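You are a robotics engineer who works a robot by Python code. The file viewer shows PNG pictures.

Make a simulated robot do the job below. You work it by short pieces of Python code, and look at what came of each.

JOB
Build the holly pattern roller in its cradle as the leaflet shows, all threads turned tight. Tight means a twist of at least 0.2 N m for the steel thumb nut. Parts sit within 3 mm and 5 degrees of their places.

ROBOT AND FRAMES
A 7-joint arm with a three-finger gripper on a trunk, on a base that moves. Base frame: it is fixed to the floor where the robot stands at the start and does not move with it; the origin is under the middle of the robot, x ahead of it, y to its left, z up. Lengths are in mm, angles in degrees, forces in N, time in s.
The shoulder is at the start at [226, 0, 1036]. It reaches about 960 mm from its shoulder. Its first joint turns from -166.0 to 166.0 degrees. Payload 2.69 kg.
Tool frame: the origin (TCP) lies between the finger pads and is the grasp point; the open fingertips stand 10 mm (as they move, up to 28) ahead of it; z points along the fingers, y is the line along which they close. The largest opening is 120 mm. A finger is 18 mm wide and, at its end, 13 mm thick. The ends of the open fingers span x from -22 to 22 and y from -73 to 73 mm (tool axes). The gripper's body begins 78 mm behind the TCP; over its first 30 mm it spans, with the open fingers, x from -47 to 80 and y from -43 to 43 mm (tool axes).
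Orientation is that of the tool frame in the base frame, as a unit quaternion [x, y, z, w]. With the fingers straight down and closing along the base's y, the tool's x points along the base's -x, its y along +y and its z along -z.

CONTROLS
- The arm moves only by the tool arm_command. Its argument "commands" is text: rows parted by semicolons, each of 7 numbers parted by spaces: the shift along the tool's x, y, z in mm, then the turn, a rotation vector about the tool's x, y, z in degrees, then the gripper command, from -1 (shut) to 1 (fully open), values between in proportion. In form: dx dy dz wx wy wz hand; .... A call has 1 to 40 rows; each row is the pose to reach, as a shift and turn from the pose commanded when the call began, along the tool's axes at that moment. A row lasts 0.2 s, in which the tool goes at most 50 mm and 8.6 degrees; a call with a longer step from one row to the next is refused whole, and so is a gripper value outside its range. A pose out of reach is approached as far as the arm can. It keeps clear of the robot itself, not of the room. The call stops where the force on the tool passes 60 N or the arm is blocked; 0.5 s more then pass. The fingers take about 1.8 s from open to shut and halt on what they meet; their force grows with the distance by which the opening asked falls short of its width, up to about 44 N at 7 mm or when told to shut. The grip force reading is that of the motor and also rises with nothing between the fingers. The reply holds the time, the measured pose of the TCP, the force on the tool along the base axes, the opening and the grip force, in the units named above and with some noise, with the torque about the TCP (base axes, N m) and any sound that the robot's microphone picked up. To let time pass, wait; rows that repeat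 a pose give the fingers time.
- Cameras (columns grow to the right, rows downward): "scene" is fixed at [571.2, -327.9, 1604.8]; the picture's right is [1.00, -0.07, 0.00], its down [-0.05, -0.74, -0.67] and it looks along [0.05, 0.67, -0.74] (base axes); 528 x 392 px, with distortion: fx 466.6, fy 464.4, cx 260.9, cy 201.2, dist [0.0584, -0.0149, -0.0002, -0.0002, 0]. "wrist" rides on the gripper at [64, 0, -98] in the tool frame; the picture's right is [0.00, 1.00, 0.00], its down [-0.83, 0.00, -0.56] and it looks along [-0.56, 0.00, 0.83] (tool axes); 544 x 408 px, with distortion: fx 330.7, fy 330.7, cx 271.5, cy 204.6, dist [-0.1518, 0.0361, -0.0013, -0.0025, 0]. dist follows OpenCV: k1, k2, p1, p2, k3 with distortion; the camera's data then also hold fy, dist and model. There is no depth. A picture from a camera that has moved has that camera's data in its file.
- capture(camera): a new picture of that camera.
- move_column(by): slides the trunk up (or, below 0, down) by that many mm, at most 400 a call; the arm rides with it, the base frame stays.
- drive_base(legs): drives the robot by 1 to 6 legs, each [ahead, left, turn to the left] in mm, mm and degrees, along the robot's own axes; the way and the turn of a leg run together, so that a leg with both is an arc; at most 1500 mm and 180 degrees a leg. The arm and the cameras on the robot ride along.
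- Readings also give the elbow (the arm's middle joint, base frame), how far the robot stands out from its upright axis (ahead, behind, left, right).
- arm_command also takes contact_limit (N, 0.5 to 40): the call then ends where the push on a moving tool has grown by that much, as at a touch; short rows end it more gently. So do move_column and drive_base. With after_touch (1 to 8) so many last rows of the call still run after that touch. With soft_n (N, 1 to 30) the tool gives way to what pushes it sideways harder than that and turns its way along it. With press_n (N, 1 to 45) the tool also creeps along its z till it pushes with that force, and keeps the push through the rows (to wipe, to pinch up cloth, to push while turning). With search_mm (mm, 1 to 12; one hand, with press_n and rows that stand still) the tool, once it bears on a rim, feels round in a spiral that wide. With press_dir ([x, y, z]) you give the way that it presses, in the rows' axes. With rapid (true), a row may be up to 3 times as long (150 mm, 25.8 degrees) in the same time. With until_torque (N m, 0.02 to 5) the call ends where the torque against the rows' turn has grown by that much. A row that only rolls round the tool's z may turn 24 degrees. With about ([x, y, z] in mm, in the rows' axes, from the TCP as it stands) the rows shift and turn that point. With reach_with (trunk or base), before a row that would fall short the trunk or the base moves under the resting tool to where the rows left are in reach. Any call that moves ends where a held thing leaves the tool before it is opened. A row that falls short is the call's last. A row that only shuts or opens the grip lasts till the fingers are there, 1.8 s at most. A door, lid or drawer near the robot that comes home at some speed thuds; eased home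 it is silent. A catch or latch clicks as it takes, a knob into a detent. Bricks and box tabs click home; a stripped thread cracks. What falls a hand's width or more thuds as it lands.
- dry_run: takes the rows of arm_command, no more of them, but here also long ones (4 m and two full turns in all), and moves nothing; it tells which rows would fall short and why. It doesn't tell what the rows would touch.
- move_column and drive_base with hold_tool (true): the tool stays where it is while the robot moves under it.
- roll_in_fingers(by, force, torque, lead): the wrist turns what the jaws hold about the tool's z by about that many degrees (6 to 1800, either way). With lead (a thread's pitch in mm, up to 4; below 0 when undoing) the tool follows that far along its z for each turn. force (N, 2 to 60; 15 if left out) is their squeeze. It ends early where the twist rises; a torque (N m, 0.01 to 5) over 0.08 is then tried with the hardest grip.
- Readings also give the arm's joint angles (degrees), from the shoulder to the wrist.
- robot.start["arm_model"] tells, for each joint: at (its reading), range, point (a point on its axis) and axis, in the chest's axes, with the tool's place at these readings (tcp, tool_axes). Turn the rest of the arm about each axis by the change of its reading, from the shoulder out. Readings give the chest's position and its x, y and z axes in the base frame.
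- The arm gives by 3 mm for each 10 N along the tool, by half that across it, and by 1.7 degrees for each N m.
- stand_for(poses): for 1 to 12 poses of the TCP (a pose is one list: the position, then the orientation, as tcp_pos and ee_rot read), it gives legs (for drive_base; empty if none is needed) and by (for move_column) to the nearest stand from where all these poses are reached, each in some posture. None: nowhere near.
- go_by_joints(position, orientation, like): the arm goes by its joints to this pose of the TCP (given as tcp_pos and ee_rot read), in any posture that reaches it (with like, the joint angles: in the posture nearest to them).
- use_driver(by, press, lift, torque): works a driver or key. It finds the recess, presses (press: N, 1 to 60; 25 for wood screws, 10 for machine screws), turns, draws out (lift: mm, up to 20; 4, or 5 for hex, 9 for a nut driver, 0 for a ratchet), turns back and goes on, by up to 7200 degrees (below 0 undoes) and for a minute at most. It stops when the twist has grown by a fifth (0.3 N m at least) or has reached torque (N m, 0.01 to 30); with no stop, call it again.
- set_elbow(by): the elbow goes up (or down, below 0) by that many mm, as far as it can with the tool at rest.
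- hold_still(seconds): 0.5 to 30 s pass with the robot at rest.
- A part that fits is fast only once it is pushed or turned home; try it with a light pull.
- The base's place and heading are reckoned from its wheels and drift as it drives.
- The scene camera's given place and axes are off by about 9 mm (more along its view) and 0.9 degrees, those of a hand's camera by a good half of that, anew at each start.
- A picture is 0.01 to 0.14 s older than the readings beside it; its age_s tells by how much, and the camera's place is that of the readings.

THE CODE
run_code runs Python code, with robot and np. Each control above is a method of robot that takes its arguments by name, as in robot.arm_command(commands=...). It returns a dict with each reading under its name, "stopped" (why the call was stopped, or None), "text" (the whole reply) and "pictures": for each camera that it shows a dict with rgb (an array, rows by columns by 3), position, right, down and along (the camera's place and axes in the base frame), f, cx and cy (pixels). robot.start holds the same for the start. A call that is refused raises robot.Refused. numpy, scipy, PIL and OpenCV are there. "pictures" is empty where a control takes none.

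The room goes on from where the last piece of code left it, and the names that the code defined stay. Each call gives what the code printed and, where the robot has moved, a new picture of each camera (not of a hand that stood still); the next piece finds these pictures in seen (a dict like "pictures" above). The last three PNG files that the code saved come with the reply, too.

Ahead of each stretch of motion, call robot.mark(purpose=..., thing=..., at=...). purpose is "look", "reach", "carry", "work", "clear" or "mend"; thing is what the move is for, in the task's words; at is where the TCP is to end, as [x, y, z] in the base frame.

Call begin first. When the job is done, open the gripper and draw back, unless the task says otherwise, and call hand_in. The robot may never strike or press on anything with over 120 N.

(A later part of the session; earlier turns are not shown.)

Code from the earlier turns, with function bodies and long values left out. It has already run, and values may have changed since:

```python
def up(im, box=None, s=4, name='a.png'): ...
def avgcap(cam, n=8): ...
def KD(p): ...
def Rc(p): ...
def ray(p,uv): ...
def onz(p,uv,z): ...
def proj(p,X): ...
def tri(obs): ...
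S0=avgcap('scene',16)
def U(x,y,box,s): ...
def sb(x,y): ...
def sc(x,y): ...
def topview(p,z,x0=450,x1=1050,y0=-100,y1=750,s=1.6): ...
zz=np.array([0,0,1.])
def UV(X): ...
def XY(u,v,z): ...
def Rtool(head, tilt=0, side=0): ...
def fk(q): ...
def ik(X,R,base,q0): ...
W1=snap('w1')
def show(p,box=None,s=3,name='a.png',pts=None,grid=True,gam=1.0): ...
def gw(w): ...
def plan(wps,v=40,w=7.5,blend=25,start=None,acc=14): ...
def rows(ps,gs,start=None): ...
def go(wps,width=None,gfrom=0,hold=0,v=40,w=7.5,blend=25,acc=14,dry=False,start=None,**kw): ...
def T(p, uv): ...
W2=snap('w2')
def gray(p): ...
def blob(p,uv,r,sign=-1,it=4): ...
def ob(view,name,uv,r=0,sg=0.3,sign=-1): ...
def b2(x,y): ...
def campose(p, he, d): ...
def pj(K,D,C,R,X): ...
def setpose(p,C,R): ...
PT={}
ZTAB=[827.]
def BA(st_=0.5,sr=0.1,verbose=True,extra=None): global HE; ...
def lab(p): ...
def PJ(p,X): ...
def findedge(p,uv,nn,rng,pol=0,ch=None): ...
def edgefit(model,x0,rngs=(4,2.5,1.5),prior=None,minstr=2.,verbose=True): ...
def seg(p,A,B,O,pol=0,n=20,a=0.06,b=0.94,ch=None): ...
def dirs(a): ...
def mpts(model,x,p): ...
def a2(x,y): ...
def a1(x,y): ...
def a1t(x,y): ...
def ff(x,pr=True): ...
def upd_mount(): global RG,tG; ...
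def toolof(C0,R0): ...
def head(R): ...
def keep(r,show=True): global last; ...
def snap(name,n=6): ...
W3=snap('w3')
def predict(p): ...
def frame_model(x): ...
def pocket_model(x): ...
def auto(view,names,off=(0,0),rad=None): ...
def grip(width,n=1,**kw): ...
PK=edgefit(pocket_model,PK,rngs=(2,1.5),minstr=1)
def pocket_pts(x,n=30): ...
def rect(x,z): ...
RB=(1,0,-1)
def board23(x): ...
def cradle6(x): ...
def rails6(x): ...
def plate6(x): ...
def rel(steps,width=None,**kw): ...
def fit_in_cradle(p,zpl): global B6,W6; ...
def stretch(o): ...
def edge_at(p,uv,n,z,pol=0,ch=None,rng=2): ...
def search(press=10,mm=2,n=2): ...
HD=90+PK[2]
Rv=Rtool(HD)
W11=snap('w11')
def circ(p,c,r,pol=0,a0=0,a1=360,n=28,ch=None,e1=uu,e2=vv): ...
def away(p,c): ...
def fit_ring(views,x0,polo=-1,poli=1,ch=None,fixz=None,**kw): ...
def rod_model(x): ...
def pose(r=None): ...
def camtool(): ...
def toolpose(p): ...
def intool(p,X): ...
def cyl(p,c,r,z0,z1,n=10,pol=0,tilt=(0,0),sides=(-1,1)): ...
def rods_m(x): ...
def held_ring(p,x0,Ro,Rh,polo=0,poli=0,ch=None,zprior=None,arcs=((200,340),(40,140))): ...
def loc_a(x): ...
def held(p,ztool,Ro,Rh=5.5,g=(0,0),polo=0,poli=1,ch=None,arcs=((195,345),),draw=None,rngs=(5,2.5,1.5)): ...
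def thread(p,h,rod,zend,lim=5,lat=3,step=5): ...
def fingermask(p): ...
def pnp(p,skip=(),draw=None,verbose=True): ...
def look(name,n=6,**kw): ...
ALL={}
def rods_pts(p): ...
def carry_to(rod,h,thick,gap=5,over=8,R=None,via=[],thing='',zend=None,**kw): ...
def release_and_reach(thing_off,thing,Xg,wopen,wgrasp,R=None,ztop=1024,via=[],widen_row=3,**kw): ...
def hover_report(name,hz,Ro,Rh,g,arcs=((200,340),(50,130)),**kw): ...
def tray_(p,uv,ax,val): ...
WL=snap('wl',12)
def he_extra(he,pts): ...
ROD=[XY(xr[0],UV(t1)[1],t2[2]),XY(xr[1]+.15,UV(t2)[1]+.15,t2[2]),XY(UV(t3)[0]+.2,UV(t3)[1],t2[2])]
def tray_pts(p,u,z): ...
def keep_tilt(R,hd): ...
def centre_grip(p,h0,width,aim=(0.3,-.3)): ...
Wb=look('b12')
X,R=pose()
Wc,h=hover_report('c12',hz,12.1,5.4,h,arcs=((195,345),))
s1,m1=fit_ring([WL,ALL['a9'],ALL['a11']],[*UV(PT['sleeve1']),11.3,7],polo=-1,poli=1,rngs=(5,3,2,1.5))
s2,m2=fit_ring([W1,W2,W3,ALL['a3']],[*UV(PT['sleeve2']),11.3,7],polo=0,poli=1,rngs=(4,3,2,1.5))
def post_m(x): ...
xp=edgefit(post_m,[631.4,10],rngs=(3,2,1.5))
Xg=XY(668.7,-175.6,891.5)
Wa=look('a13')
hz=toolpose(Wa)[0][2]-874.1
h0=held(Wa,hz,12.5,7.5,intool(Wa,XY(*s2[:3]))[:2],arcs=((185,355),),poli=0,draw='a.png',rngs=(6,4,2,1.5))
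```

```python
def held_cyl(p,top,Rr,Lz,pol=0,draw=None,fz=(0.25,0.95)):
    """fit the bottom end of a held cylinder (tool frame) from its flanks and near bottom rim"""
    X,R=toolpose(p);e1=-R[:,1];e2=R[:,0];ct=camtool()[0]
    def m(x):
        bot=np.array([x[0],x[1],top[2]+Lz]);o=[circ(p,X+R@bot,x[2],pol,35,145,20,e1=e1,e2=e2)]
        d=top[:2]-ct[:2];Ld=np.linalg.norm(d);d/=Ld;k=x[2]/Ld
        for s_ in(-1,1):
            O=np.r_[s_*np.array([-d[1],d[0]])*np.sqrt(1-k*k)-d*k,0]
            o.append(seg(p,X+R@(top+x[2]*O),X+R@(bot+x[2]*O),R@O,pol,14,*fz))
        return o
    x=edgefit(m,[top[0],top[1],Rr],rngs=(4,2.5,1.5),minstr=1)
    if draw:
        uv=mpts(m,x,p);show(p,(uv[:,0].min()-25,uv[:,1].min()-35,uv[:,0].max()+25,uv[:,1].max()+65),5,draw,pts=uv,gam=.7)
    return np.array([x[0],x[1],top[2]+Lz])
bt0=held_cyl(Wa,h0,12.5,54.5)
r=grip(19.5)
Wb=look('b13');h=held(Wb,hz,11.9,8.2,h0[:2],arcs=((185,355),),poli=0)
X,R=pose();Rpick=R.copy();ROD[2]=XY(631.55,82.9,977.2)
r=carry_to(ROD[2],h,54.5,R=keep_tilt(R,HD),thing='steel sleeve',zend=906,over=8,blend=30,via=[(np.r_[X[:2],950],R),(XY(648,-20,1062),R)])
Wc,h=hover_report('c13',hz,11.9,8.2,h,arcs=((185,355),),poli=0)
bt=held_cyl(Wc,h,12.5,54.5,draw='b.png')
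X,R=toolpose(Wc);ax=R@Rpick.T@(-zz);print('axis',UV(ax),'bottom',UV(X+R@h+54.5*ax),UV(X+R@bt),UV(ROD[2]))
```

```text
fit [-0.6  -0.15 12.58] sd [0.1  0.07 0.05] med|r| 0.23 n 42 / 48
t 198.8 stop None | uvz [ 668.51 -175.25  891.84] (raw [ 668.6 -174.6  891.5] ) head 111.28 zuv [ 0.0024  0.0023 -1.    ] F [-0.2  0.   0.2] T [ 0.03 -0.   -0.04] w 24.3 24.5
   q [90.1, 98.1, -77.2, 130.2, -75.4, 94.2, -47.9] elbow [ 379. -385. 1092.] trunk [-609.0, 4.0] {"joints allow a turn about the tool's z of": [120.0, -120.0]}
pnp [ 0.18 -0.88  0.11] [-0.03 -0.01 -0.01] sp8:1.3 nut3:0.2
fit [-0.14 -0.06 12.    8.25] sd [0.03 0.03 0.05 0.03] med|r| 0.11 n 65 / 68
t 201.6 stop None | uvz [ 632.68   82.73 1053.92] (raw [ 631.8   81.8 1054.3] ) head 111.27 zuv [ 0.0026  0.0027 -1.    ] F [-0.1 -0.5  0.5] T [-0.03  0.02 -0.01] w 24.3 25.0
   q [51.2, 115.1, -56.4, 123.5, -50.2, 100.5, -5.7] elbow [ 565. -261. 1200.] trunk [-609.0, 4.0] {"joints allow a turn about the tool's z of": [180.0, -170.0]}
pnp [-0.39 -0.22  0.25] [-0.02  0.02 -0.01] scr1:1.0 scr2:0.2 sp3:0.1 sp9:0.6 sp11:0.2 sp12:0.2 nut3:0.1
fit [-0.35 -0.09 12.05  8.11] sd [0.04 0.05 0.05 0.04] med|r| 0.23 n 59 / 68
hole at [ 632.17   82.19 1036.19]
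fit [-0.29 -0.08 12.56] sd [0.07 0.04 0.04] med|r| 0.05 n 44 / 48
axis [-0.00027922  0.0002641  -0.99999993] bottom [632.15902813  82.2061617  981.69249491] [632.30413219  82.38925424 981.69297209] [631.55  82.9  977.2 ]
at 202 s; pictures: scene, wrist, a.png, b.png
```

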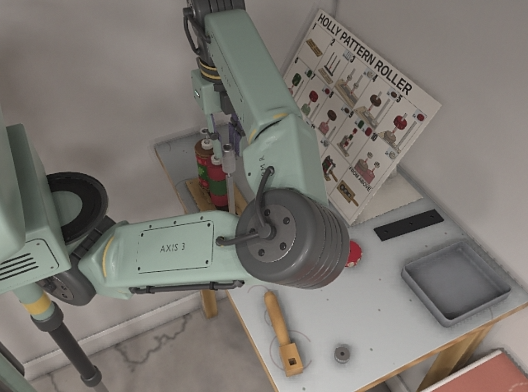

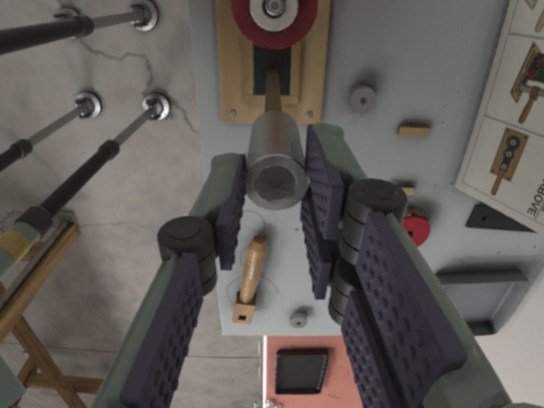

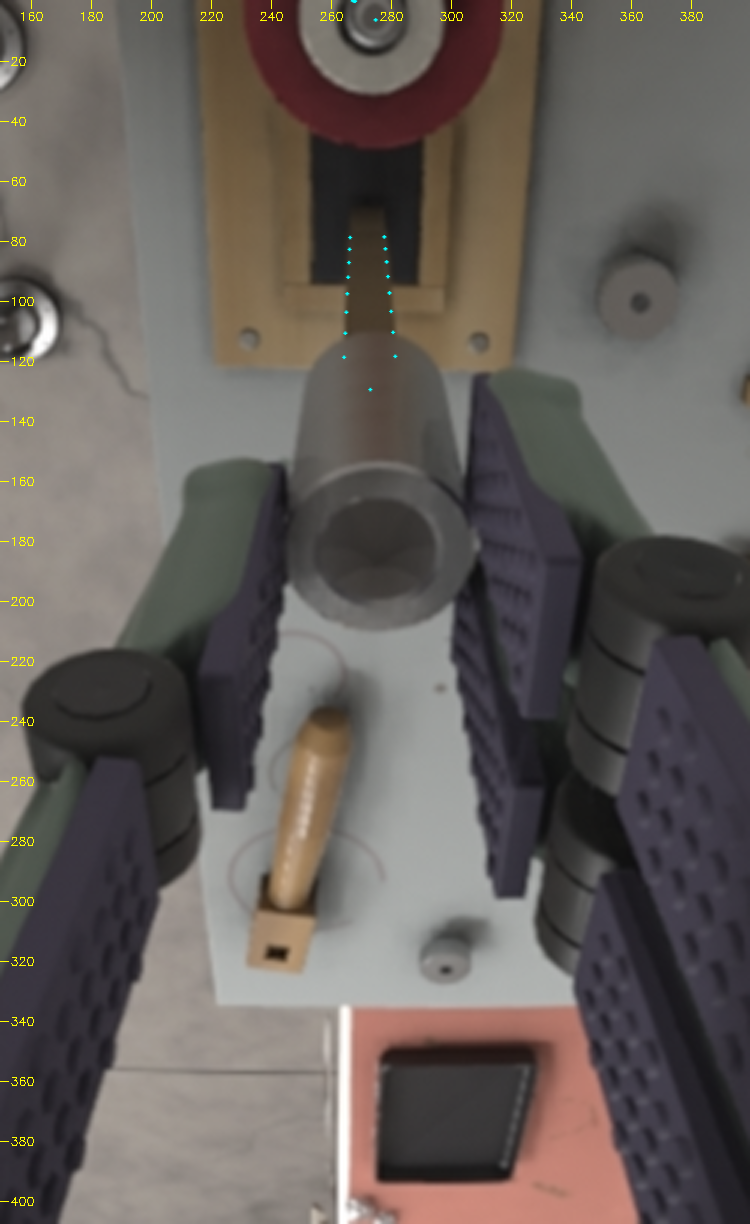

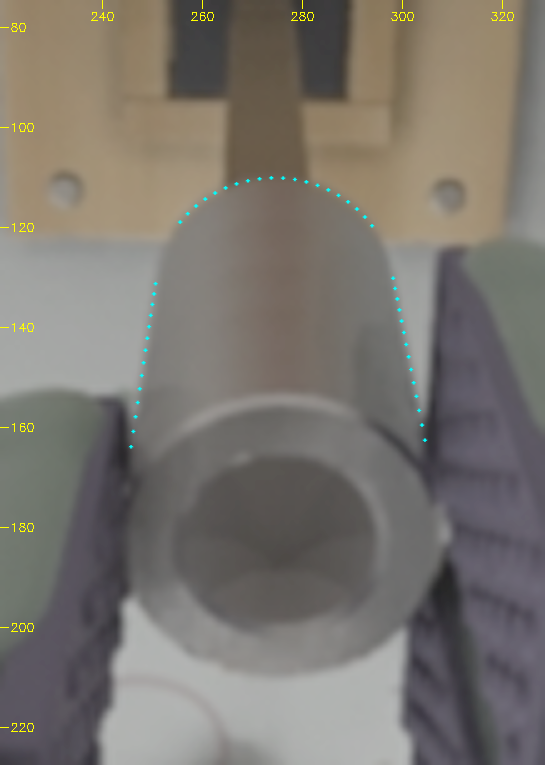

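```python
r=thread(Wc,(h+bt)/2*[1,1,0]+[0,0,72],XY(631.55,82.7,977),906.5,lat=3)
def handle_pts(x):
    # x: hole u,v, yaw of the axis (hole->grip end), ztop, back, front, half width, half hole
    c=XY(x[0],x[1],x[3]);a,b=dirs(x[2]);return c,a,b
def handle_m(x):
    c,a,b=handle_pts(x);o=[];bk,fr,hw,hh=x[4:8]
    for p in HV:
        for s_ in(-1,1):
            o+=[seg(p,c+s_*hh*a-hh*b,c+s_*hh*a+hh*b,s_*a,1,6,.2,.8),seg(p,c+s_*hh*b-hh*a,c+s_*hh*b+hh*a,s_*b,1,6,.2,.8)]
    for p,sides in HS:
        for s_ in sides: o.append(seg(p,c+s_*hw*b-bk*a,c+s_*hw*b+fr*a,s_*b,-1,12,ch=RB))
        o.append(seg(p,c-bk*a-hw*b,c-bk*a+hw*b,-a,-1,8,.15,.85,RB))
    o.append(seg(W1,c+fr*a-hw*b,c+fr*a+hw*b,a,-1,8,.15,.85))
    return o
HV=[W1,W2,ALL['c13']];HS=[(W1,(-1,1)),(W2,(-1,)),(ALL['c13'],(-1,1))]
HN=edgefit(handle_m,[*UV(PT['hhole'])[:2],22+80,843.5,13,32,14,5.7],rngs=(3,2,1.5))
c,a,b=handle_pts(HN)
ax=np.array([c-zz*12+a*t for t in range(40,160,10)])
show(W1,(135,0,330,80),7,'a.png',pts=np.r_[mpts(handle_m,HN,W1),PJ(W1,ax)],gam=.7)
show(W2,(0,10,195,90),7,'b.png',pts=np.r_[mpts(handle_m,HN,W2),PJ(W2,ax)],gam=.7)
show(ALL['a13'],(100,0,200,290),4,'c.png',pts=np.r_[mpts(handle_m,HN,ALL['a13']),PJ(ALL['a13'],ax)],gam=.7)
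```

```text
corr [-0.75  0.34] dz -147.7
t 208.3 stop None | uvz [631.55  82.49 906.08] (raw [631.3  82.4 905.7] ) head 111.27 zuv [ 0.002   0.0025 -1.    ] F [ 0.5 -0.4  0.1] T [ 0.03 -0.02 -0.05] w 24.3 24.6
   q [51.1, 107.0, -74.9, 137.5, -67.6, 87.2, -1.3] elbow [ 585. -279. 1142.] trunk [-609.0, 4.0] {"joints allow a turn about the tool's z of": [180.0, -180.0]}
fit [ 590.   -248.17  101.03  843.1    13.51   30.09   14.13    5.45] sd [0.05 0.12 0.21 0.18 0.1  0.13 0.06 0.05] med|r| 0.14 n 164 / 164
Traceback (most recent call last):
  File "code80", line 22, in <module>
    show(ALL['a13'],(100,0,200,290),4,'c.png',pts=np.r_[mpts(handle_m,HN,ALL['a13']),PJ(ALL['a13'],ax)],gam=.7)
                                                        ~~~~^^^^^^^^^^^^^^^^^^^^^^^^
  File "code11", line 41, in mpts
    def mpts(model,x,p): return np.concatenate([PJ(p,e[1]) for e in model(x) if e[0] is p])
                                ~~~~~~~~~~~~~~^^^^^^^^^^^^^^^^^^^^^^^^^^^^^^^^^^^^^^^^^^^^^
ValueError: need at least one array to concatenate
at 208 s; pictures: scene, wrist, a.png, b.png
```

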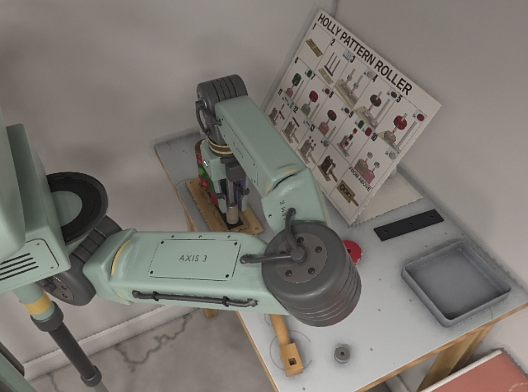

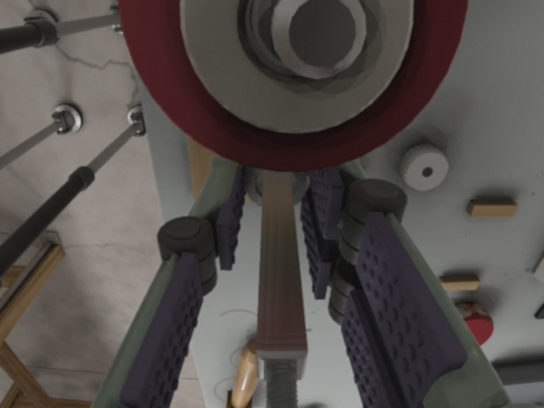

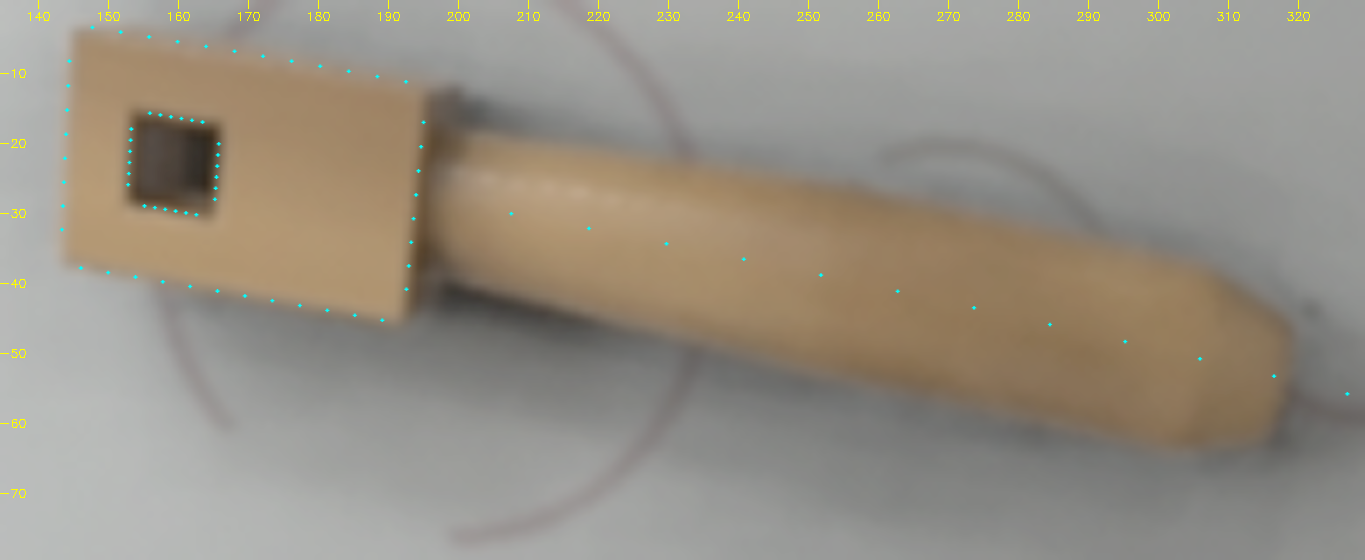

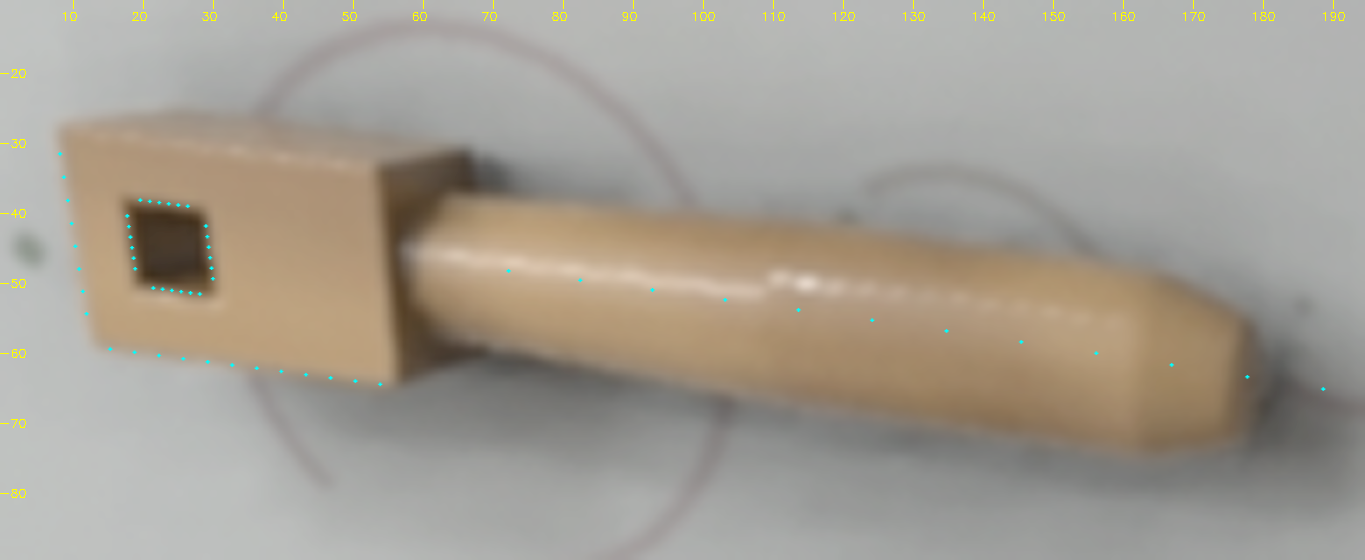

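```python
c,a,b=handle_pts(HN)
Xg=np.r_[(c+8*a+XY(0,1,0))[:2],851];hd=HN[2]-180;Rh_=Rtool(hd)
X,R=pose()
via=[(XY(618,-60,1005),Rtool(HD-90)),(np.r_[Xg[:2],925],Rh_)]
ps=go([(np.r_[X[:2],1018],Rv)]+via+[(Xg,Rh_)],dry=True,w=8.2,v=44,acc=12,blend=30)
r=release_and_reach('steel sleeve','wooden handle',Xg,36,42,R=Rh_,via=via,blend=30,ztop=1018,w=8.2)
Wa=look('a14');HV=[];
def held_handle(p,ztool,g,draw=None,sides=True):
    X,R=toolpose(p)
    def m(x):
        c=X+R@np.array([x[0],x[1],ztool]);t=np.radians(x[2]);a=-(R[:,0]*np.cos(t)+R[:,1]*np.sin(t));b=np.cross(-R[:,2],a);hh=x[3];hw=x[4];o=[]
        for s_ in(-1,1):
            o+=[seg(p,c+s_*hh*a-hh*b,c+s_*hh*a+hh*b,s_*a,1,10,.15,.85),seg(p,c+s_*hh*b-hh*a,c+s_*hh*b+hh*a,s_*b,1,10,.15,.85)]
            o.append(seg(p,c+s_*hw*b-13.5*a,c+s_*hw*b+30*a,s_*b,-1,20,ch=RB))
        return o
    x=edgefit(m,[*g,0,5.5,14.1],rngs=(7,4,2,1.5))
    if draw:
        uv=mpts(m,x,p);show(p,(uv[:,0].min()-35,uv[:,1].min()-45,uv[:,0].max()+35,uv[:,1].max()+45),5,draw,pts=uv,gam=.7)
    return np.array([x[0],x[1],ztool]),x[2]
hz=toolpose(Wa)[0][2]-843.4
h0,yaw0=held_handle(Wa,hz,(8,0),'a.png')
```

```text
31 would fall short: row 27, 28, 29, 30, 31 (row 27: joint 6, 7 at its end (1 is at the shoulder); short by 4.0 mm and 57.0 degrees; another posture of the arm reaches the last pose; with reach_with the robot looks for a place from which the rows are in reach)
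t 208.8 stop None | uvz [630.87  81.94 906.93] (raw [631.   81.9 906.4] ) head 111.25 zuv [ 0.      0.0018 -1.    ] F [ 0.3  0.7 -0.1] T [-0.03  0.02  0.03] w 36.0 0.0
   q [51.1, 107.0, -74.7, 137.4, -67.4, 87.3, -1.4] elbow [ 585. -279. 1142.] trunk [-609.0, 4.0] {"joints allow a turn about the tool's z of": [180.0, -180.0]}
t 215.5 stop None | uvz [ 591.15 -237.73  850.86] (raw [ 590.9 -237.4  850.4] ) head 281.06 zuv [ 0.0014  0.0037 -1.    ] F [-0.6 -0.1 -0.2] T [ 0.02  0.01 -0.01] w 42.1 0.0
   q [110.0, 103.0, -84.9, 137.6, -77.4, 83.6, 128.1] elbow [ 256. -372. 1115.] trunk [-609.0, 4.0] {"joints allow a turn about the tool's z of": [40.0, -300.0]}
no features
fit [ 6.3  -0.61  0.2   5.71 14.05] sd [0.03 0.02 0.1  0.02 0.02] med|r| 0.09 n 80 / 80
at 215 s; pictures: scene, wrist, b.png, a.png
```

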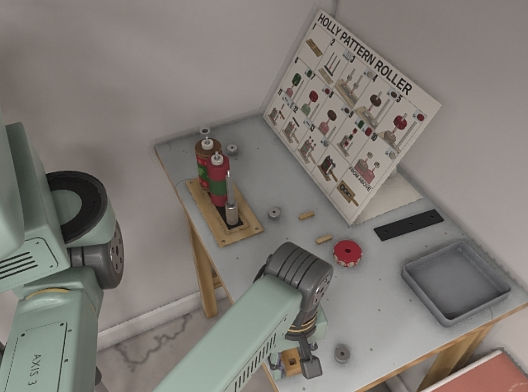

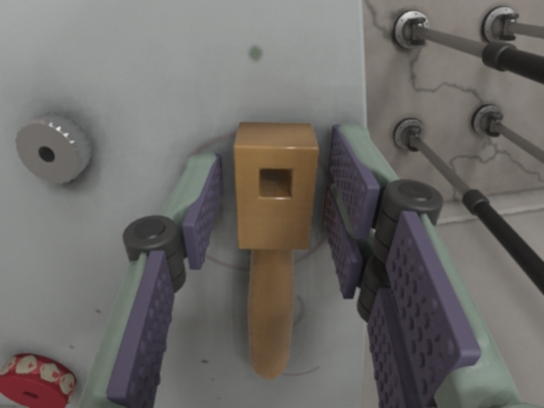

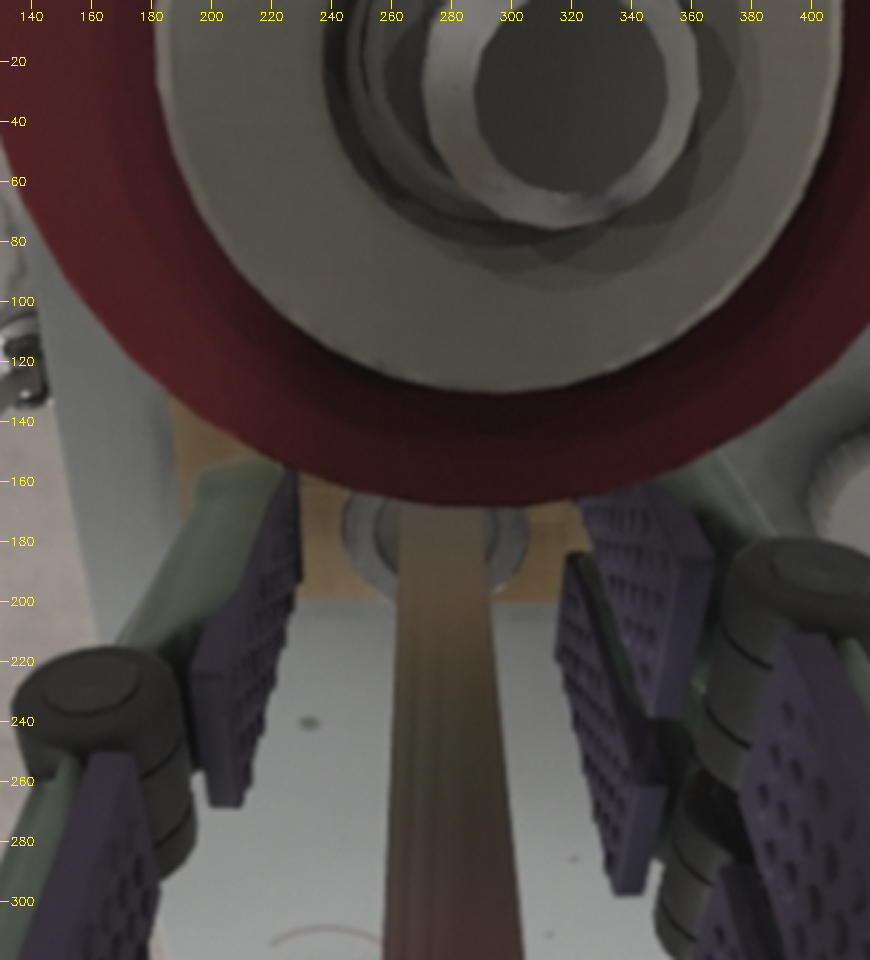

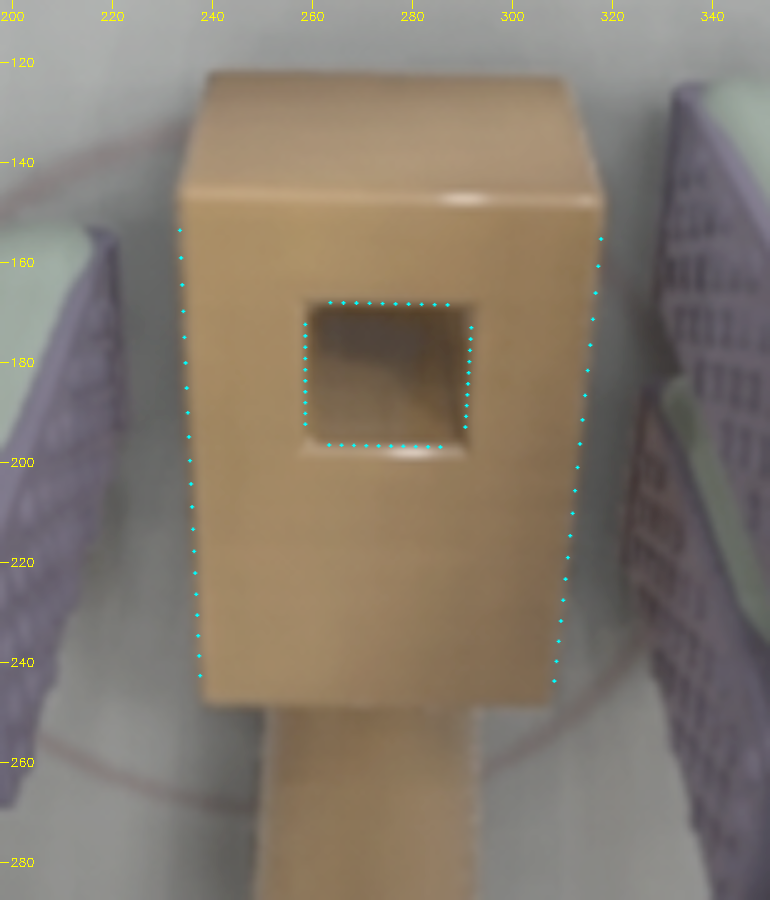

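```python
r=grip(21)
Wb=look('b14');hz=(hz+toolpose(Wb)[0][2]-843.4)/2;h,yaw=held_handle(Wb,hz,h0[:2])
X,R=pose();Rpick=R.copy()
Rt_=keep_tilt(R,HD)
r=carry_to(ROD[2],h,24,R=Rt_,thing='wooden handle',zend=914,over=12,blend=28,w=8.2,v=44,via=[(np.r_[X[:2],915],R),(XY(610,-90,1000),keep_tilt(R,HD-95)),(XY(628,40,1026),keep_tilt(R,HD-15))])
Wc=look('c14');h,yaw=held_handle(Wc,hz,h[:2],'b.png')
X,R=toolpose(Wc);ax=R@Rpick.T@(-zz);print('axis',UV(ax),'bottom',UV(X+R@h+24*ax),UV(ROD[2]),head(R)-yaw)
show(Wc,(150,0,400,408),3,'a.png',pts=rods_pts(Wc))
```

```text
t 216.7 stop None | uvz [ 591.09 -237.86  850.91] (raw [ 590.8 -237.5  850.5] ) head 281.05 zuv [ 0.0023  0.0043 -1.    ] F [ 0.2 -0.   0.1] T [ 0.02  0.02 -0.01] w 28.1 43.0
   q [110.0, 103.0, -85.0, 137.5, -77.5, 83.6, 128.1] elbow [ 256. -372. 1115.] trunk [-609.0, 4.0] {"joints allow a turn about the tool's z of": [40.0, -300.0]}
no features
fit [ 6.37 -0.44  0.15  5.65 14.01] sd [0.03 0.02 0.12 0.02 0.03] med|r| 0.14 n 80 / 80
t 222.7 stop None | uvz [ 632.82   76.15 1011.55] (raw [ 632.4   76.7 1011.1] ) head 111.15 zuv [ 0.0027 -0.0064 -1.    ] F [ 0.1  0.1 -1.4] T [ 0.    0.   -0.01] w 28.1 43.0
   q [49.5, 107.5, -58.9, 128.6, -56.6, 101.7, -2.0] elbow [ 587. -268. 1157.] trunk [-609.0, 4.0] {"joints allow a turn about the tool's z of": [180.0, -170.0]}
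pnp [ 0.59 -0.41  0.23] [-0.   -0.05  0.06] scr2:0.9 sp1:0.1 sp2:0.1 sp9:0.1 sp11:0.1 sp12:0.0 nut3:0.2
fit [ 5.9  -0.59  0.12  5.81 13.93] sd [0.04 0.02 0.12 0.03 0.03] med|r| 0.21 n 78 / 80
axis [ 0.00500067 -0.00218353 -0.99998511] bottom [633.18313217  81.51553276 980.41703455] [631.55  82.9  977.2 ] 111.08599521515143
at 223 s; pictures: scene, wrist, b.png, a.png
```

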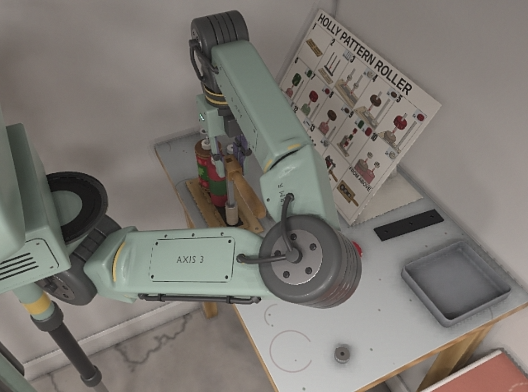

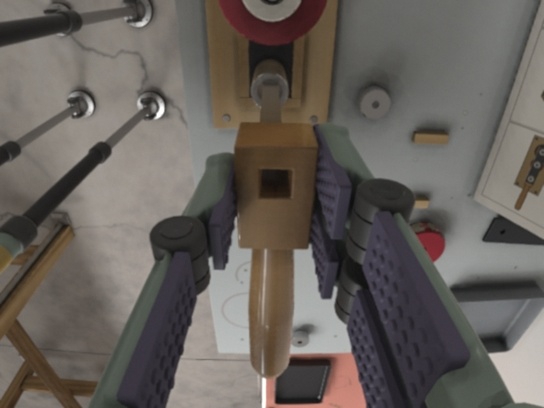

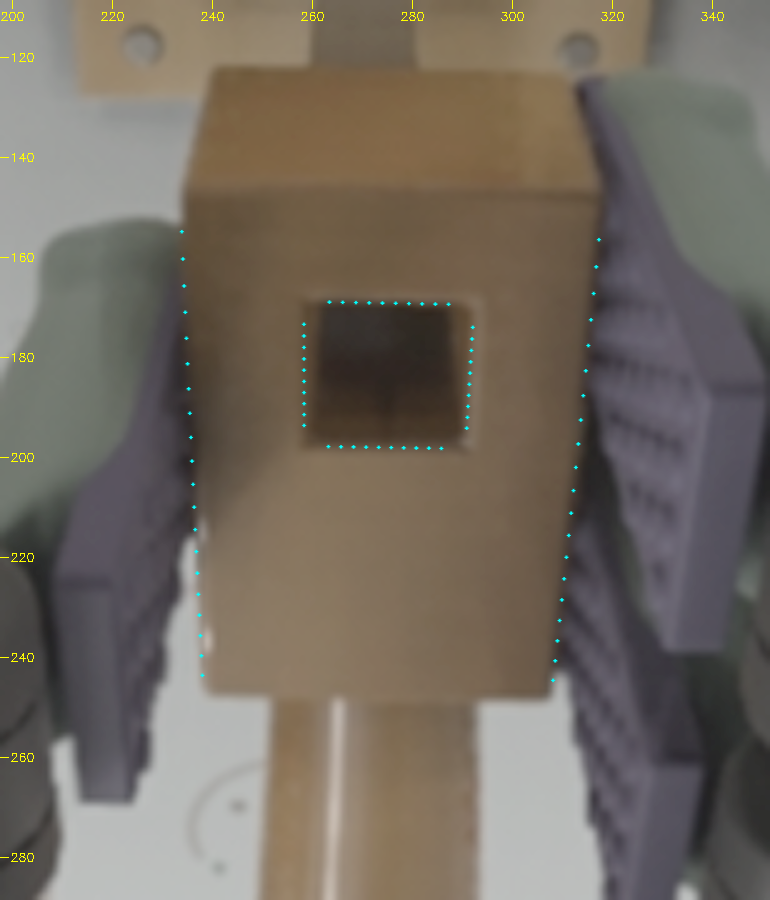

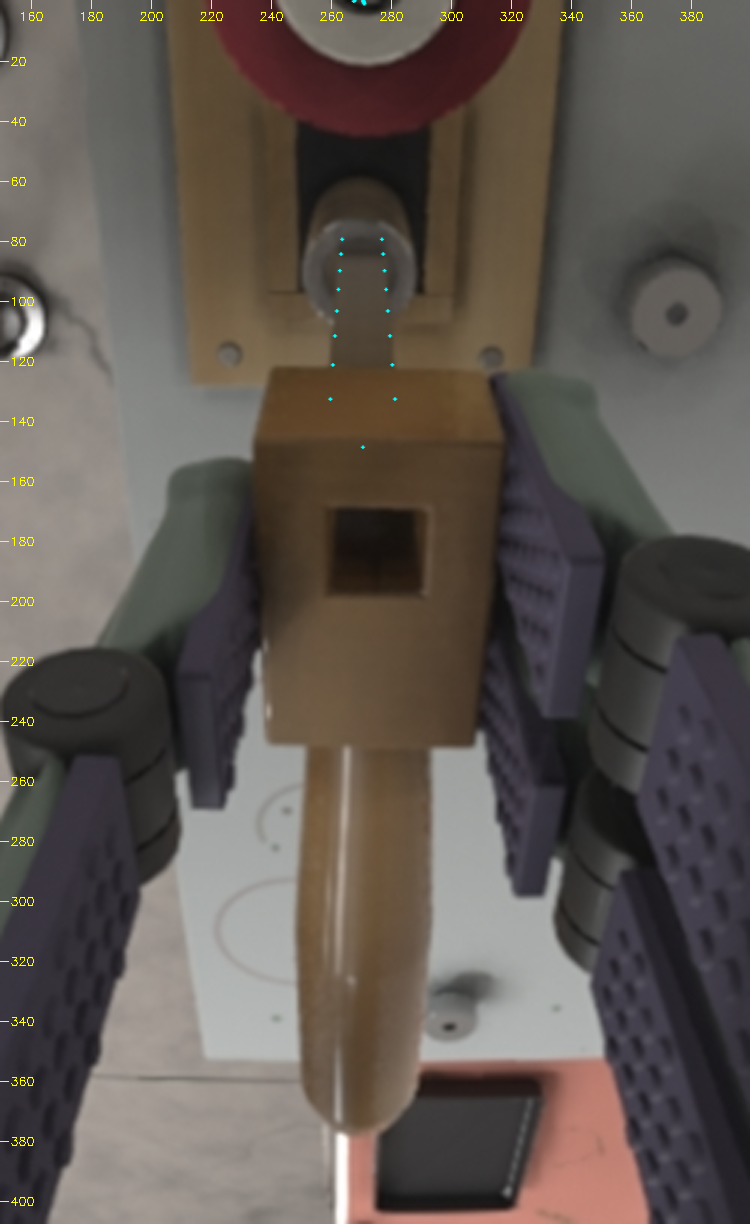

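```python
def post_m(x):
    a,b=dirs(PK[2]);c=XY(x[0],82.9,0)
    return [seg(Wc,c+s_*x[1]/2*a+5*b+zz*915,c+s_*x[1]/2*a+5*b+zz*950,s_*a,1,12) for s_ in (-1,1)]
xp=edgefit(post_m,[631.5,9.8],rngs=(3,2,1.5))
def sp_m(x): return [circ(Wc,XY(x[0],x[1],963),12,-1,200,340),circ(Wc,XY(x[2],x[3],952.7),22.7,0,215,325)]
print(edgefit(sp_m,[632,143.4,632,143.4],rngs=(3,2,1.5)))
r=thread(Wc,np.array([6.1,-.5,hz+24]),XY(xp[0],82.8,977),909,lat=2.5,step=4)
```

```text
fit [631.44  10.32] sd [0.06 0.12] med|r| 0.28 n 21 / 24
fit [631.91 143.03 632.29 143.57] sd [0.04 0.03 0.08 0.05] med|r| 0.08 n 53 / 56
[631.9053297  143.03211576 632.28656521 143.57086411]
corr [-1.81  1.2 ] dz -102.8
t 228.8 stop stopped in row 28: the force on the tool changed by as much as was asked; the commanded pose now lies on the row's line, as far along as the tool got | uvz [631.29  77.52 915.88] (raw [631.6  77.4 916.6] ) head 111.20 zuv [-0.0005 -0.0131 -0.9999] F [-0.1 -0.5  1.3] T [ 0.02 -0.02 -0.02] w 28.1 42.6
   q [49.7, 102.0, -71.6, 136.9, -68.4, 94.1, 0.3] elbow [ 596. -276. 1122.] trunk [-608.0, 5.0] {"joints allow a turn about the tool's z of": [180.0, -180.0], 'stopped in row 28': "the force on the tool changed by as much as was asked; the commanded pose now lies on the row's line, as far along as the tool got"}
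at 229 s; pictures: scene, wrist
```

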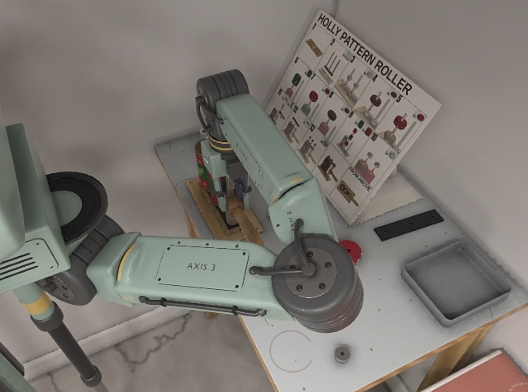

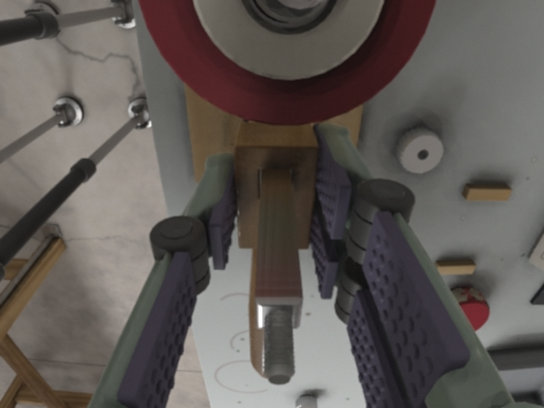

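```python
Xg=XY(675.6,338.9,891.3);R185=Rtool(186)
r=release_and_reach('wooden handle','steel sleeve',Xg,38,36,R=R185,via=[(XY(665,270,1020),Rtool(HD+55)),(np.r_[Xg[:2],960],R185)],blend=28,ztop=1022)
Wa=look('a15');hz=toolpose(Wa)[0][2]-874.1
h0=held(Wa,hz,12.,8.2,intool(Wa,XY(*s1[:3]))[:2],arcs=((185,355),),poli=0,draw='a.png',rngs=(6,4,2,1.5))
```

```text
t 229.4 stop None | uvz [631.27  77.48 915.83] (raw [631.6  77.4 916.5] ) head 111.20 zuv [-0.0005 -0.0131 -0.9999] F [-0.2  0.1  0.2] T [ 0.01 -0.01 -0.02] w 38.3 0.0
   q [49.7, 102.0, -71.6, 136.9, -68.4, 94.1, 0.3] elbow [ 594. -275. 1116.] trunk [-608.0, 5.0] {"joints allow a turn about the tool's z of": [180.0, -180.0]}
t 233.2 stop None | uvz [674.85 338.82 890.39] (raw [675.6 339.5 890.5] ) head 186.13 zuv [-0.0002  0.0003 -1.    ] F [0.3 0.6 0.5] T [0.01 0.01 0.02] w 36.0 0.0
   q [3.8, 99.7, -84.1, 102.8, -79.2, 93.4, -64.6] elbow [ 703.  -23. 1099.] trunk [-608.0, 5.0] {"joints allow a turn about the tool's z of": [240.0, -100.0]}
pnp [-0.52 -0.2  -0.49] [0.01 0.05 0.06] scr4:1.1 sp11:0.3 sp12:0.2 sp14:0.4 sp17:0.1
fit [-1.24  0.49 12.03  8.24] sd [0.04 0.04 0.05 0.03] med|r| 0.15 n 56 / 68
at 233 s; pictures: scene, wrist, b.png, a.png
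```

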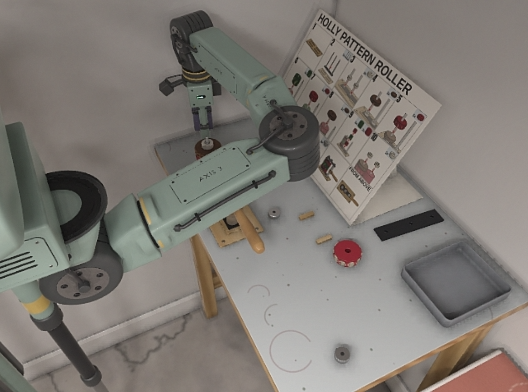

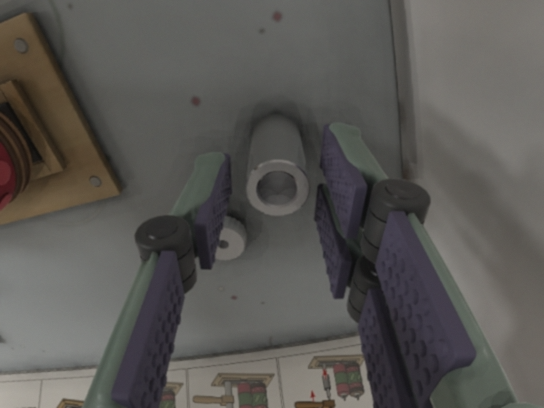

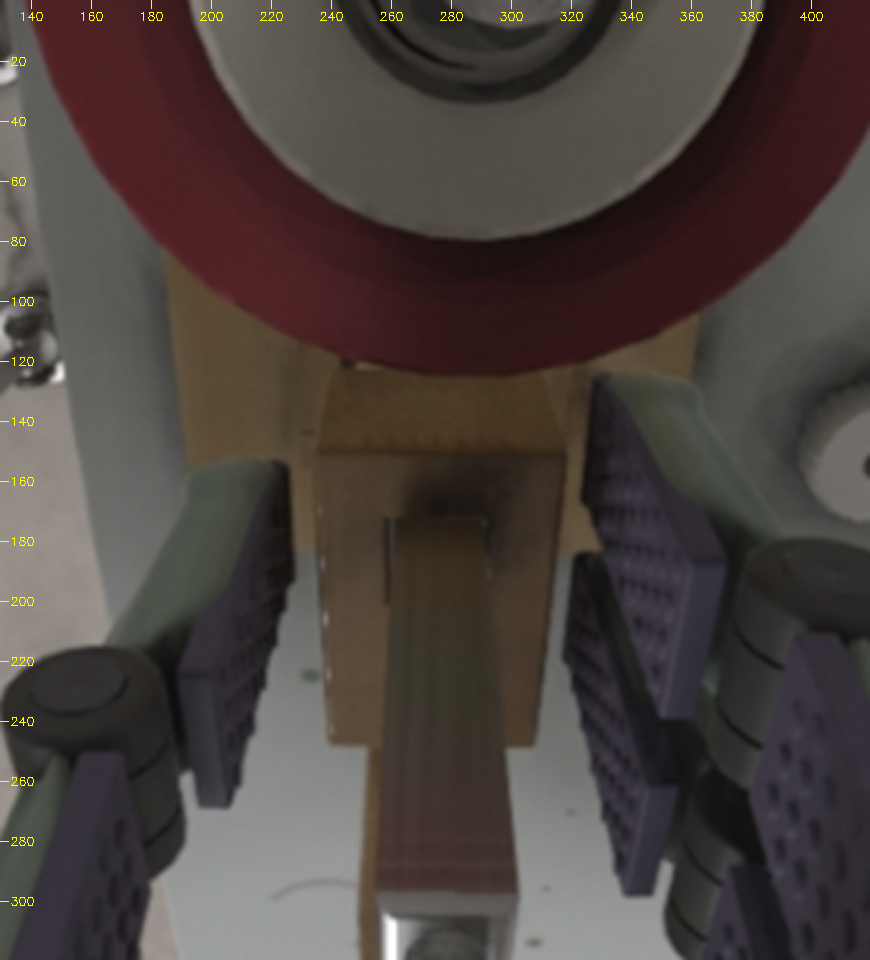

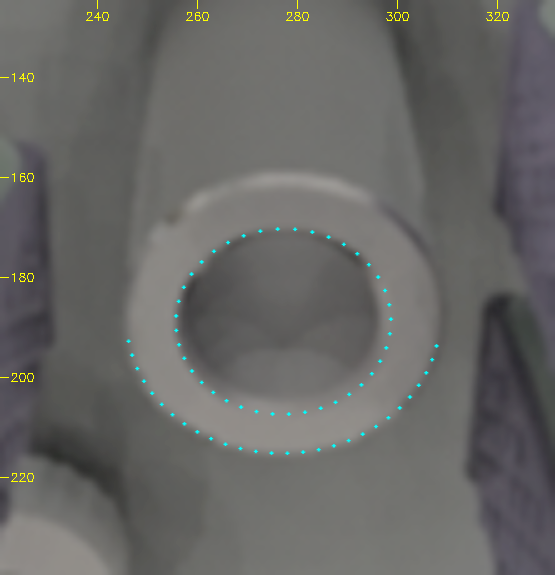

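```python
r=centre_grip(Wa,h0,19.5,aim=(-.1,-.1))
Wb=look('b15');hz=(hz+toolpose(Wb)[0][2]-874.1)/2;h=held(Wb,hz,12,8.2,(0,0),arcs=((185,355),),poli=0)
X,R=pose();Rpick=R.copy()
r=carry_to(ROD[2],h,54.5,R=keep_tilt(R,HD),thing='steel sleeve',zend=981,over=8,blend=28,via=[(np.r_[X[:2],965],R),(XY(678,250,1058),keep_tilt(R,HD+50))])
Wc,h=hover_report('c15',hz,12,8.2,h,arcs=((185,355),),poli=0)
bt=held_cyl(Wc,h,12.5,54.5,draw='b.png')
X,R=toolpose(Wc);ax=R@Rpick.T@(-zz);print('axis',UV(ax),'bottom',UV(X+R@h+54.5*ax),UV(X+R@bt),UV(ROD[2]))
```

```text
t 234.4 stop None | uvz [676.25 339.03 891.61] (raw [676.9 338.8 891.3] ) head 186.18 zuv [-0.0003  0.0009 -1.    ] F [-0.4  0.3  1.2] T [ 0.02 -0.01 -0.02] w 24.0 20.7
   q [3.8, 99.7, -84.1, 102.5, -79.1, 93.5, -64.8] elbow [ 701.  -18. 1098.] trunk [-608.0, 5.0] {"joints allow a turn about the tool's z of": [240.0, -100.0]}
pnp [-0.72 -0.14 -0.18] [0.01 0.07 0.04] scr3:1.5 scr4:1.1 sp11:0.4 sp12:0.1 sp14:0.2 sp17:0.1
fit [ 0.32  0.08 12.16  8.25] sd [0.05 0.04 0.06 0.03] med|r| 0.20 n 57 / 68
t 237.9 stop None | uvz [ 630.49   81.8  1052.67] (raw [ 630.5   81.4 1052.1] ) head 111.28 zuv [ 0.0006  0.004  -1.    ] F [ 0.   0.3 -0.9] T [ 0.01 -0.02  0.02] w 24.0 20.7
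   q [51.1, 114.1, -56.3, 124.1, -50.7, 100.7, -5.1] elbow [ 568. -264. 1199.] trunk [-608.0, 5.0] {"joints allow a turn about the tool's z of": [180.0, -170.0]}
pnp [ 0.58 -0.12  0.35] [ 0.03 -0.05  0.03] scr1:0.9 scr2:0.1 sp1:0.1 sp3:0.0 sp9:0.2 sp11:0.3 sp12:0.2 nut3:0.1
fit [ 0.04 -0.12 11.99  7.99] sd [0.05 0.05 0.05 0.04] med|r| 0.25 n 59 / 68
hole at [ 631.1    81.8  1036.52]
fit [-0.06  0.03 12.39] sd [0.07 0.04 0.04] med|r| 0.07 n 42 / 48
axis [ 0.00077978  0.00358509 -0.99999327] bottom [631.14429318  81.99768377 982.01826986] [631.33968325  81.92791241 982.01826619] [631.55  82.9  977.2 ]
at 238 s; pictures: scene, wrist, a.png, b.png
```

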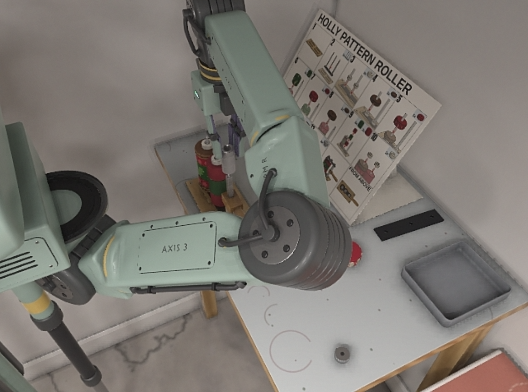

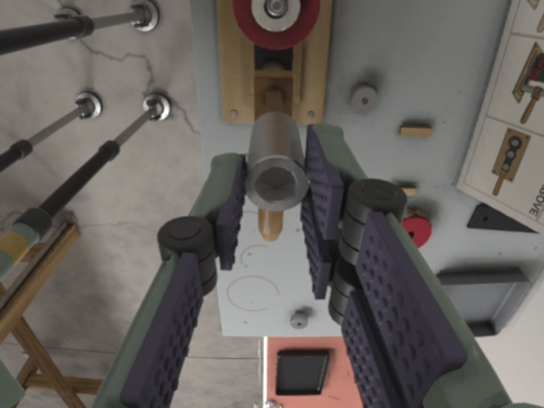

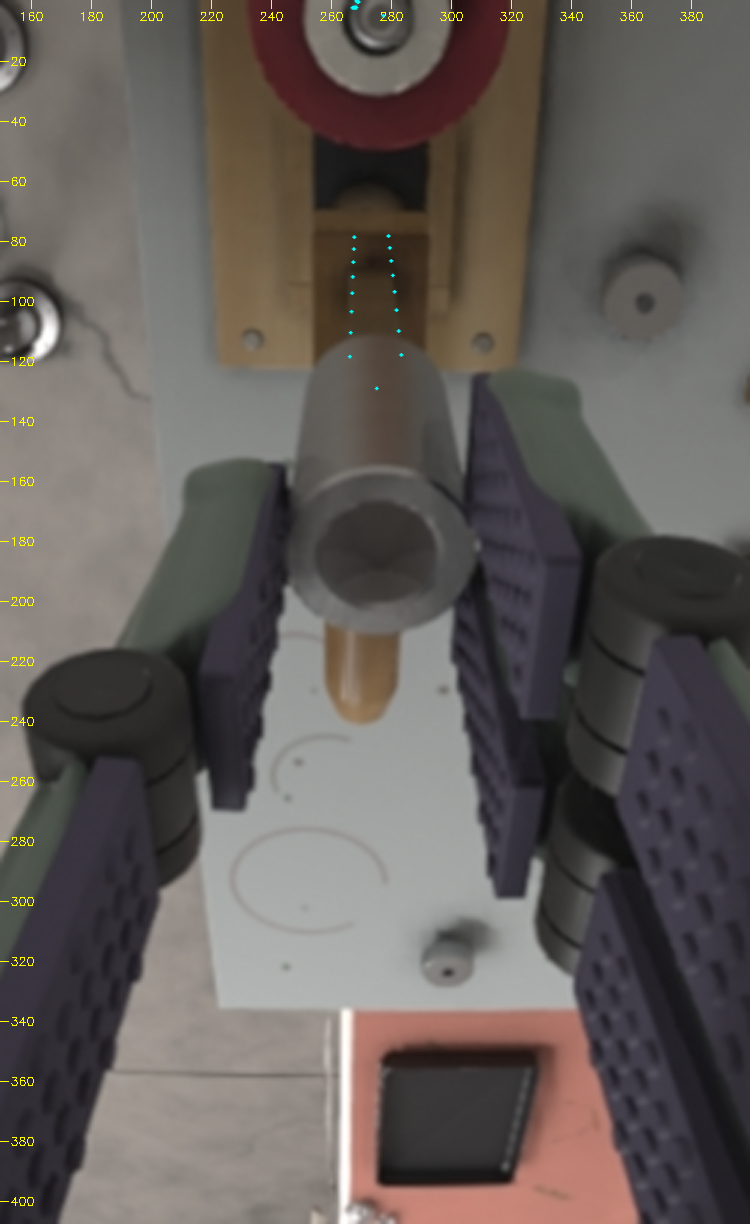

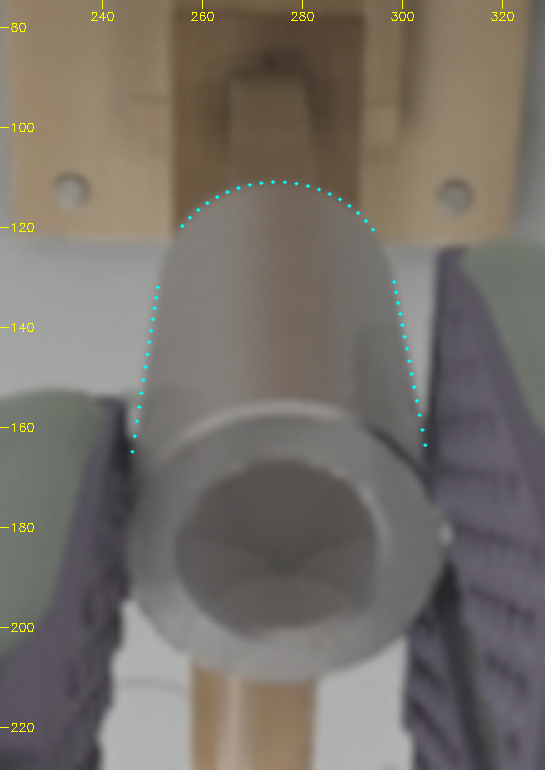

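```python
r=thread(Wc,(h+bt)/2*[1,1,0]+[0,0,71],XY(631.3,82.3,977),975,lat=3)
p=ALL['a12']
def tp_m(x):
    c=XY(x[0],x[1],x[3]);a,b=dirs(x[2]);o=[]
    for s_,q in((x[4],0),(0,0),(x[5],0)): 
        o.append(circ(p,c+a*s_,x[6],0,0,360) if s_!=x[4] else circ(p,c+a*s_,x[6],0,200,340))
    return o
zt=ZTAB[0]+4
for uv in [(72,0),(254,7),(407,30),(30,47),(443,86),(250,62)]: print(uv,UV(onz(p,uv,zt)).round(1))
print('wall/table',UV(onz(p,[(500,40),(450,200)],ZTAB[0])).round(1),UV(onz(p,[(514,40),(448,240)],ZTAB[0])).round(1))
show(p,(0,0,544,130),2.6,'a.png',gam=.5)
def top_m(x):
    c=XY(x[0],x[1],ZTAB[0]);a,b=dirs(x[2]);L_,Wd,h_=x[3]/2,x[4]/2,x[5]*zz
    C=lambda i,j:c+i*L_*a+j*Wd*b
    return [seg(W2,C(-1,-1),C(-1,1),-a,1),seg(W2,C(-1,-1)+h_,C(1,-1)+h_,-b,1),seg(W2,C(-1,1),C(1,1),b,1),seg(W2,C(1,-1)+h_,C(1,1)+h_,a,1),
            seg(W1,C(-1,-1),C(-1,1),-a,1),seg(W1,C(-1,-1),C(1,-1),-b,1),seg(W1,C(-1,1)+h_,C(1,1)+h_,b,1),seg(W1,C(1,-1)+h_,C(1,1)+h_,a,1),
            seg(S0,C(-1,-1),C(1,-1),-b,1),seg(S0,C(-1,1)+h_,C(1,1)+h_,b,1),seg(S0,C(-1,-1),C(-1,1),-a,1),seg(S0,C(1,-1)+h_,C(1,1)+h_,a,1)]
TP=edgefit(top_m,[963,-91,16.3,150,34,4])
```

```text
corr [0.04 0.32] dz -78.0
t 242.1 stop stopped in row 18: the force on the tool changed by as much as was asked; the commanded pose now lies on the row's line, as far along as the tool got | uvz [630.78  83.61 981.5 ] (raw [630.7  83.4 981.9] ) head 111.32 zuv [ 0.001   0.0036 -1.    ] F [0.1 0.4 1.4] T [ 0.04 -0.04 -0.01] w 24.0 21.1
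   q [51.3, 110.0, -64.3, 131.9, -58.2, 94.1, -3.1] elbow [ 576. -272. 1171.] trunk [-610.0, 3.0] {"joints allow a turn about the tool's z of": [180.0, -180.0], 'stopped in row 18': "the force on the tool changed by as much as was asked; the commanded pose now lies on the row's line, as far along as the tool got"}
(72, 0) [904.5 -83.8 823.6]
(254, 7) [965.4 -88.3 823.6]
(407, 30) [1017.3  -93.5  823.6]
(30, 47) [884.2 -97.8 823.6]
(443, 86) [1034.9 -111.9  823.6]
(250, 62) [ 963.7 -105.9  823.6]
wall/table [[1055.8  -94.2  819.6]
 [1055.1 -164.4  819.6]] [[1061.6  -93.7  819.6]
 [1061.9 -188.5  819.6]]
fit [962.33 -90.23  16.56 149.17  33.16   4.62] sd [0.21 0.05 0.08 0.41 0.13 0.29] med|r| 0.10 n 240 / 240
at 242 s; pictures: scene, wrist, a.png
```

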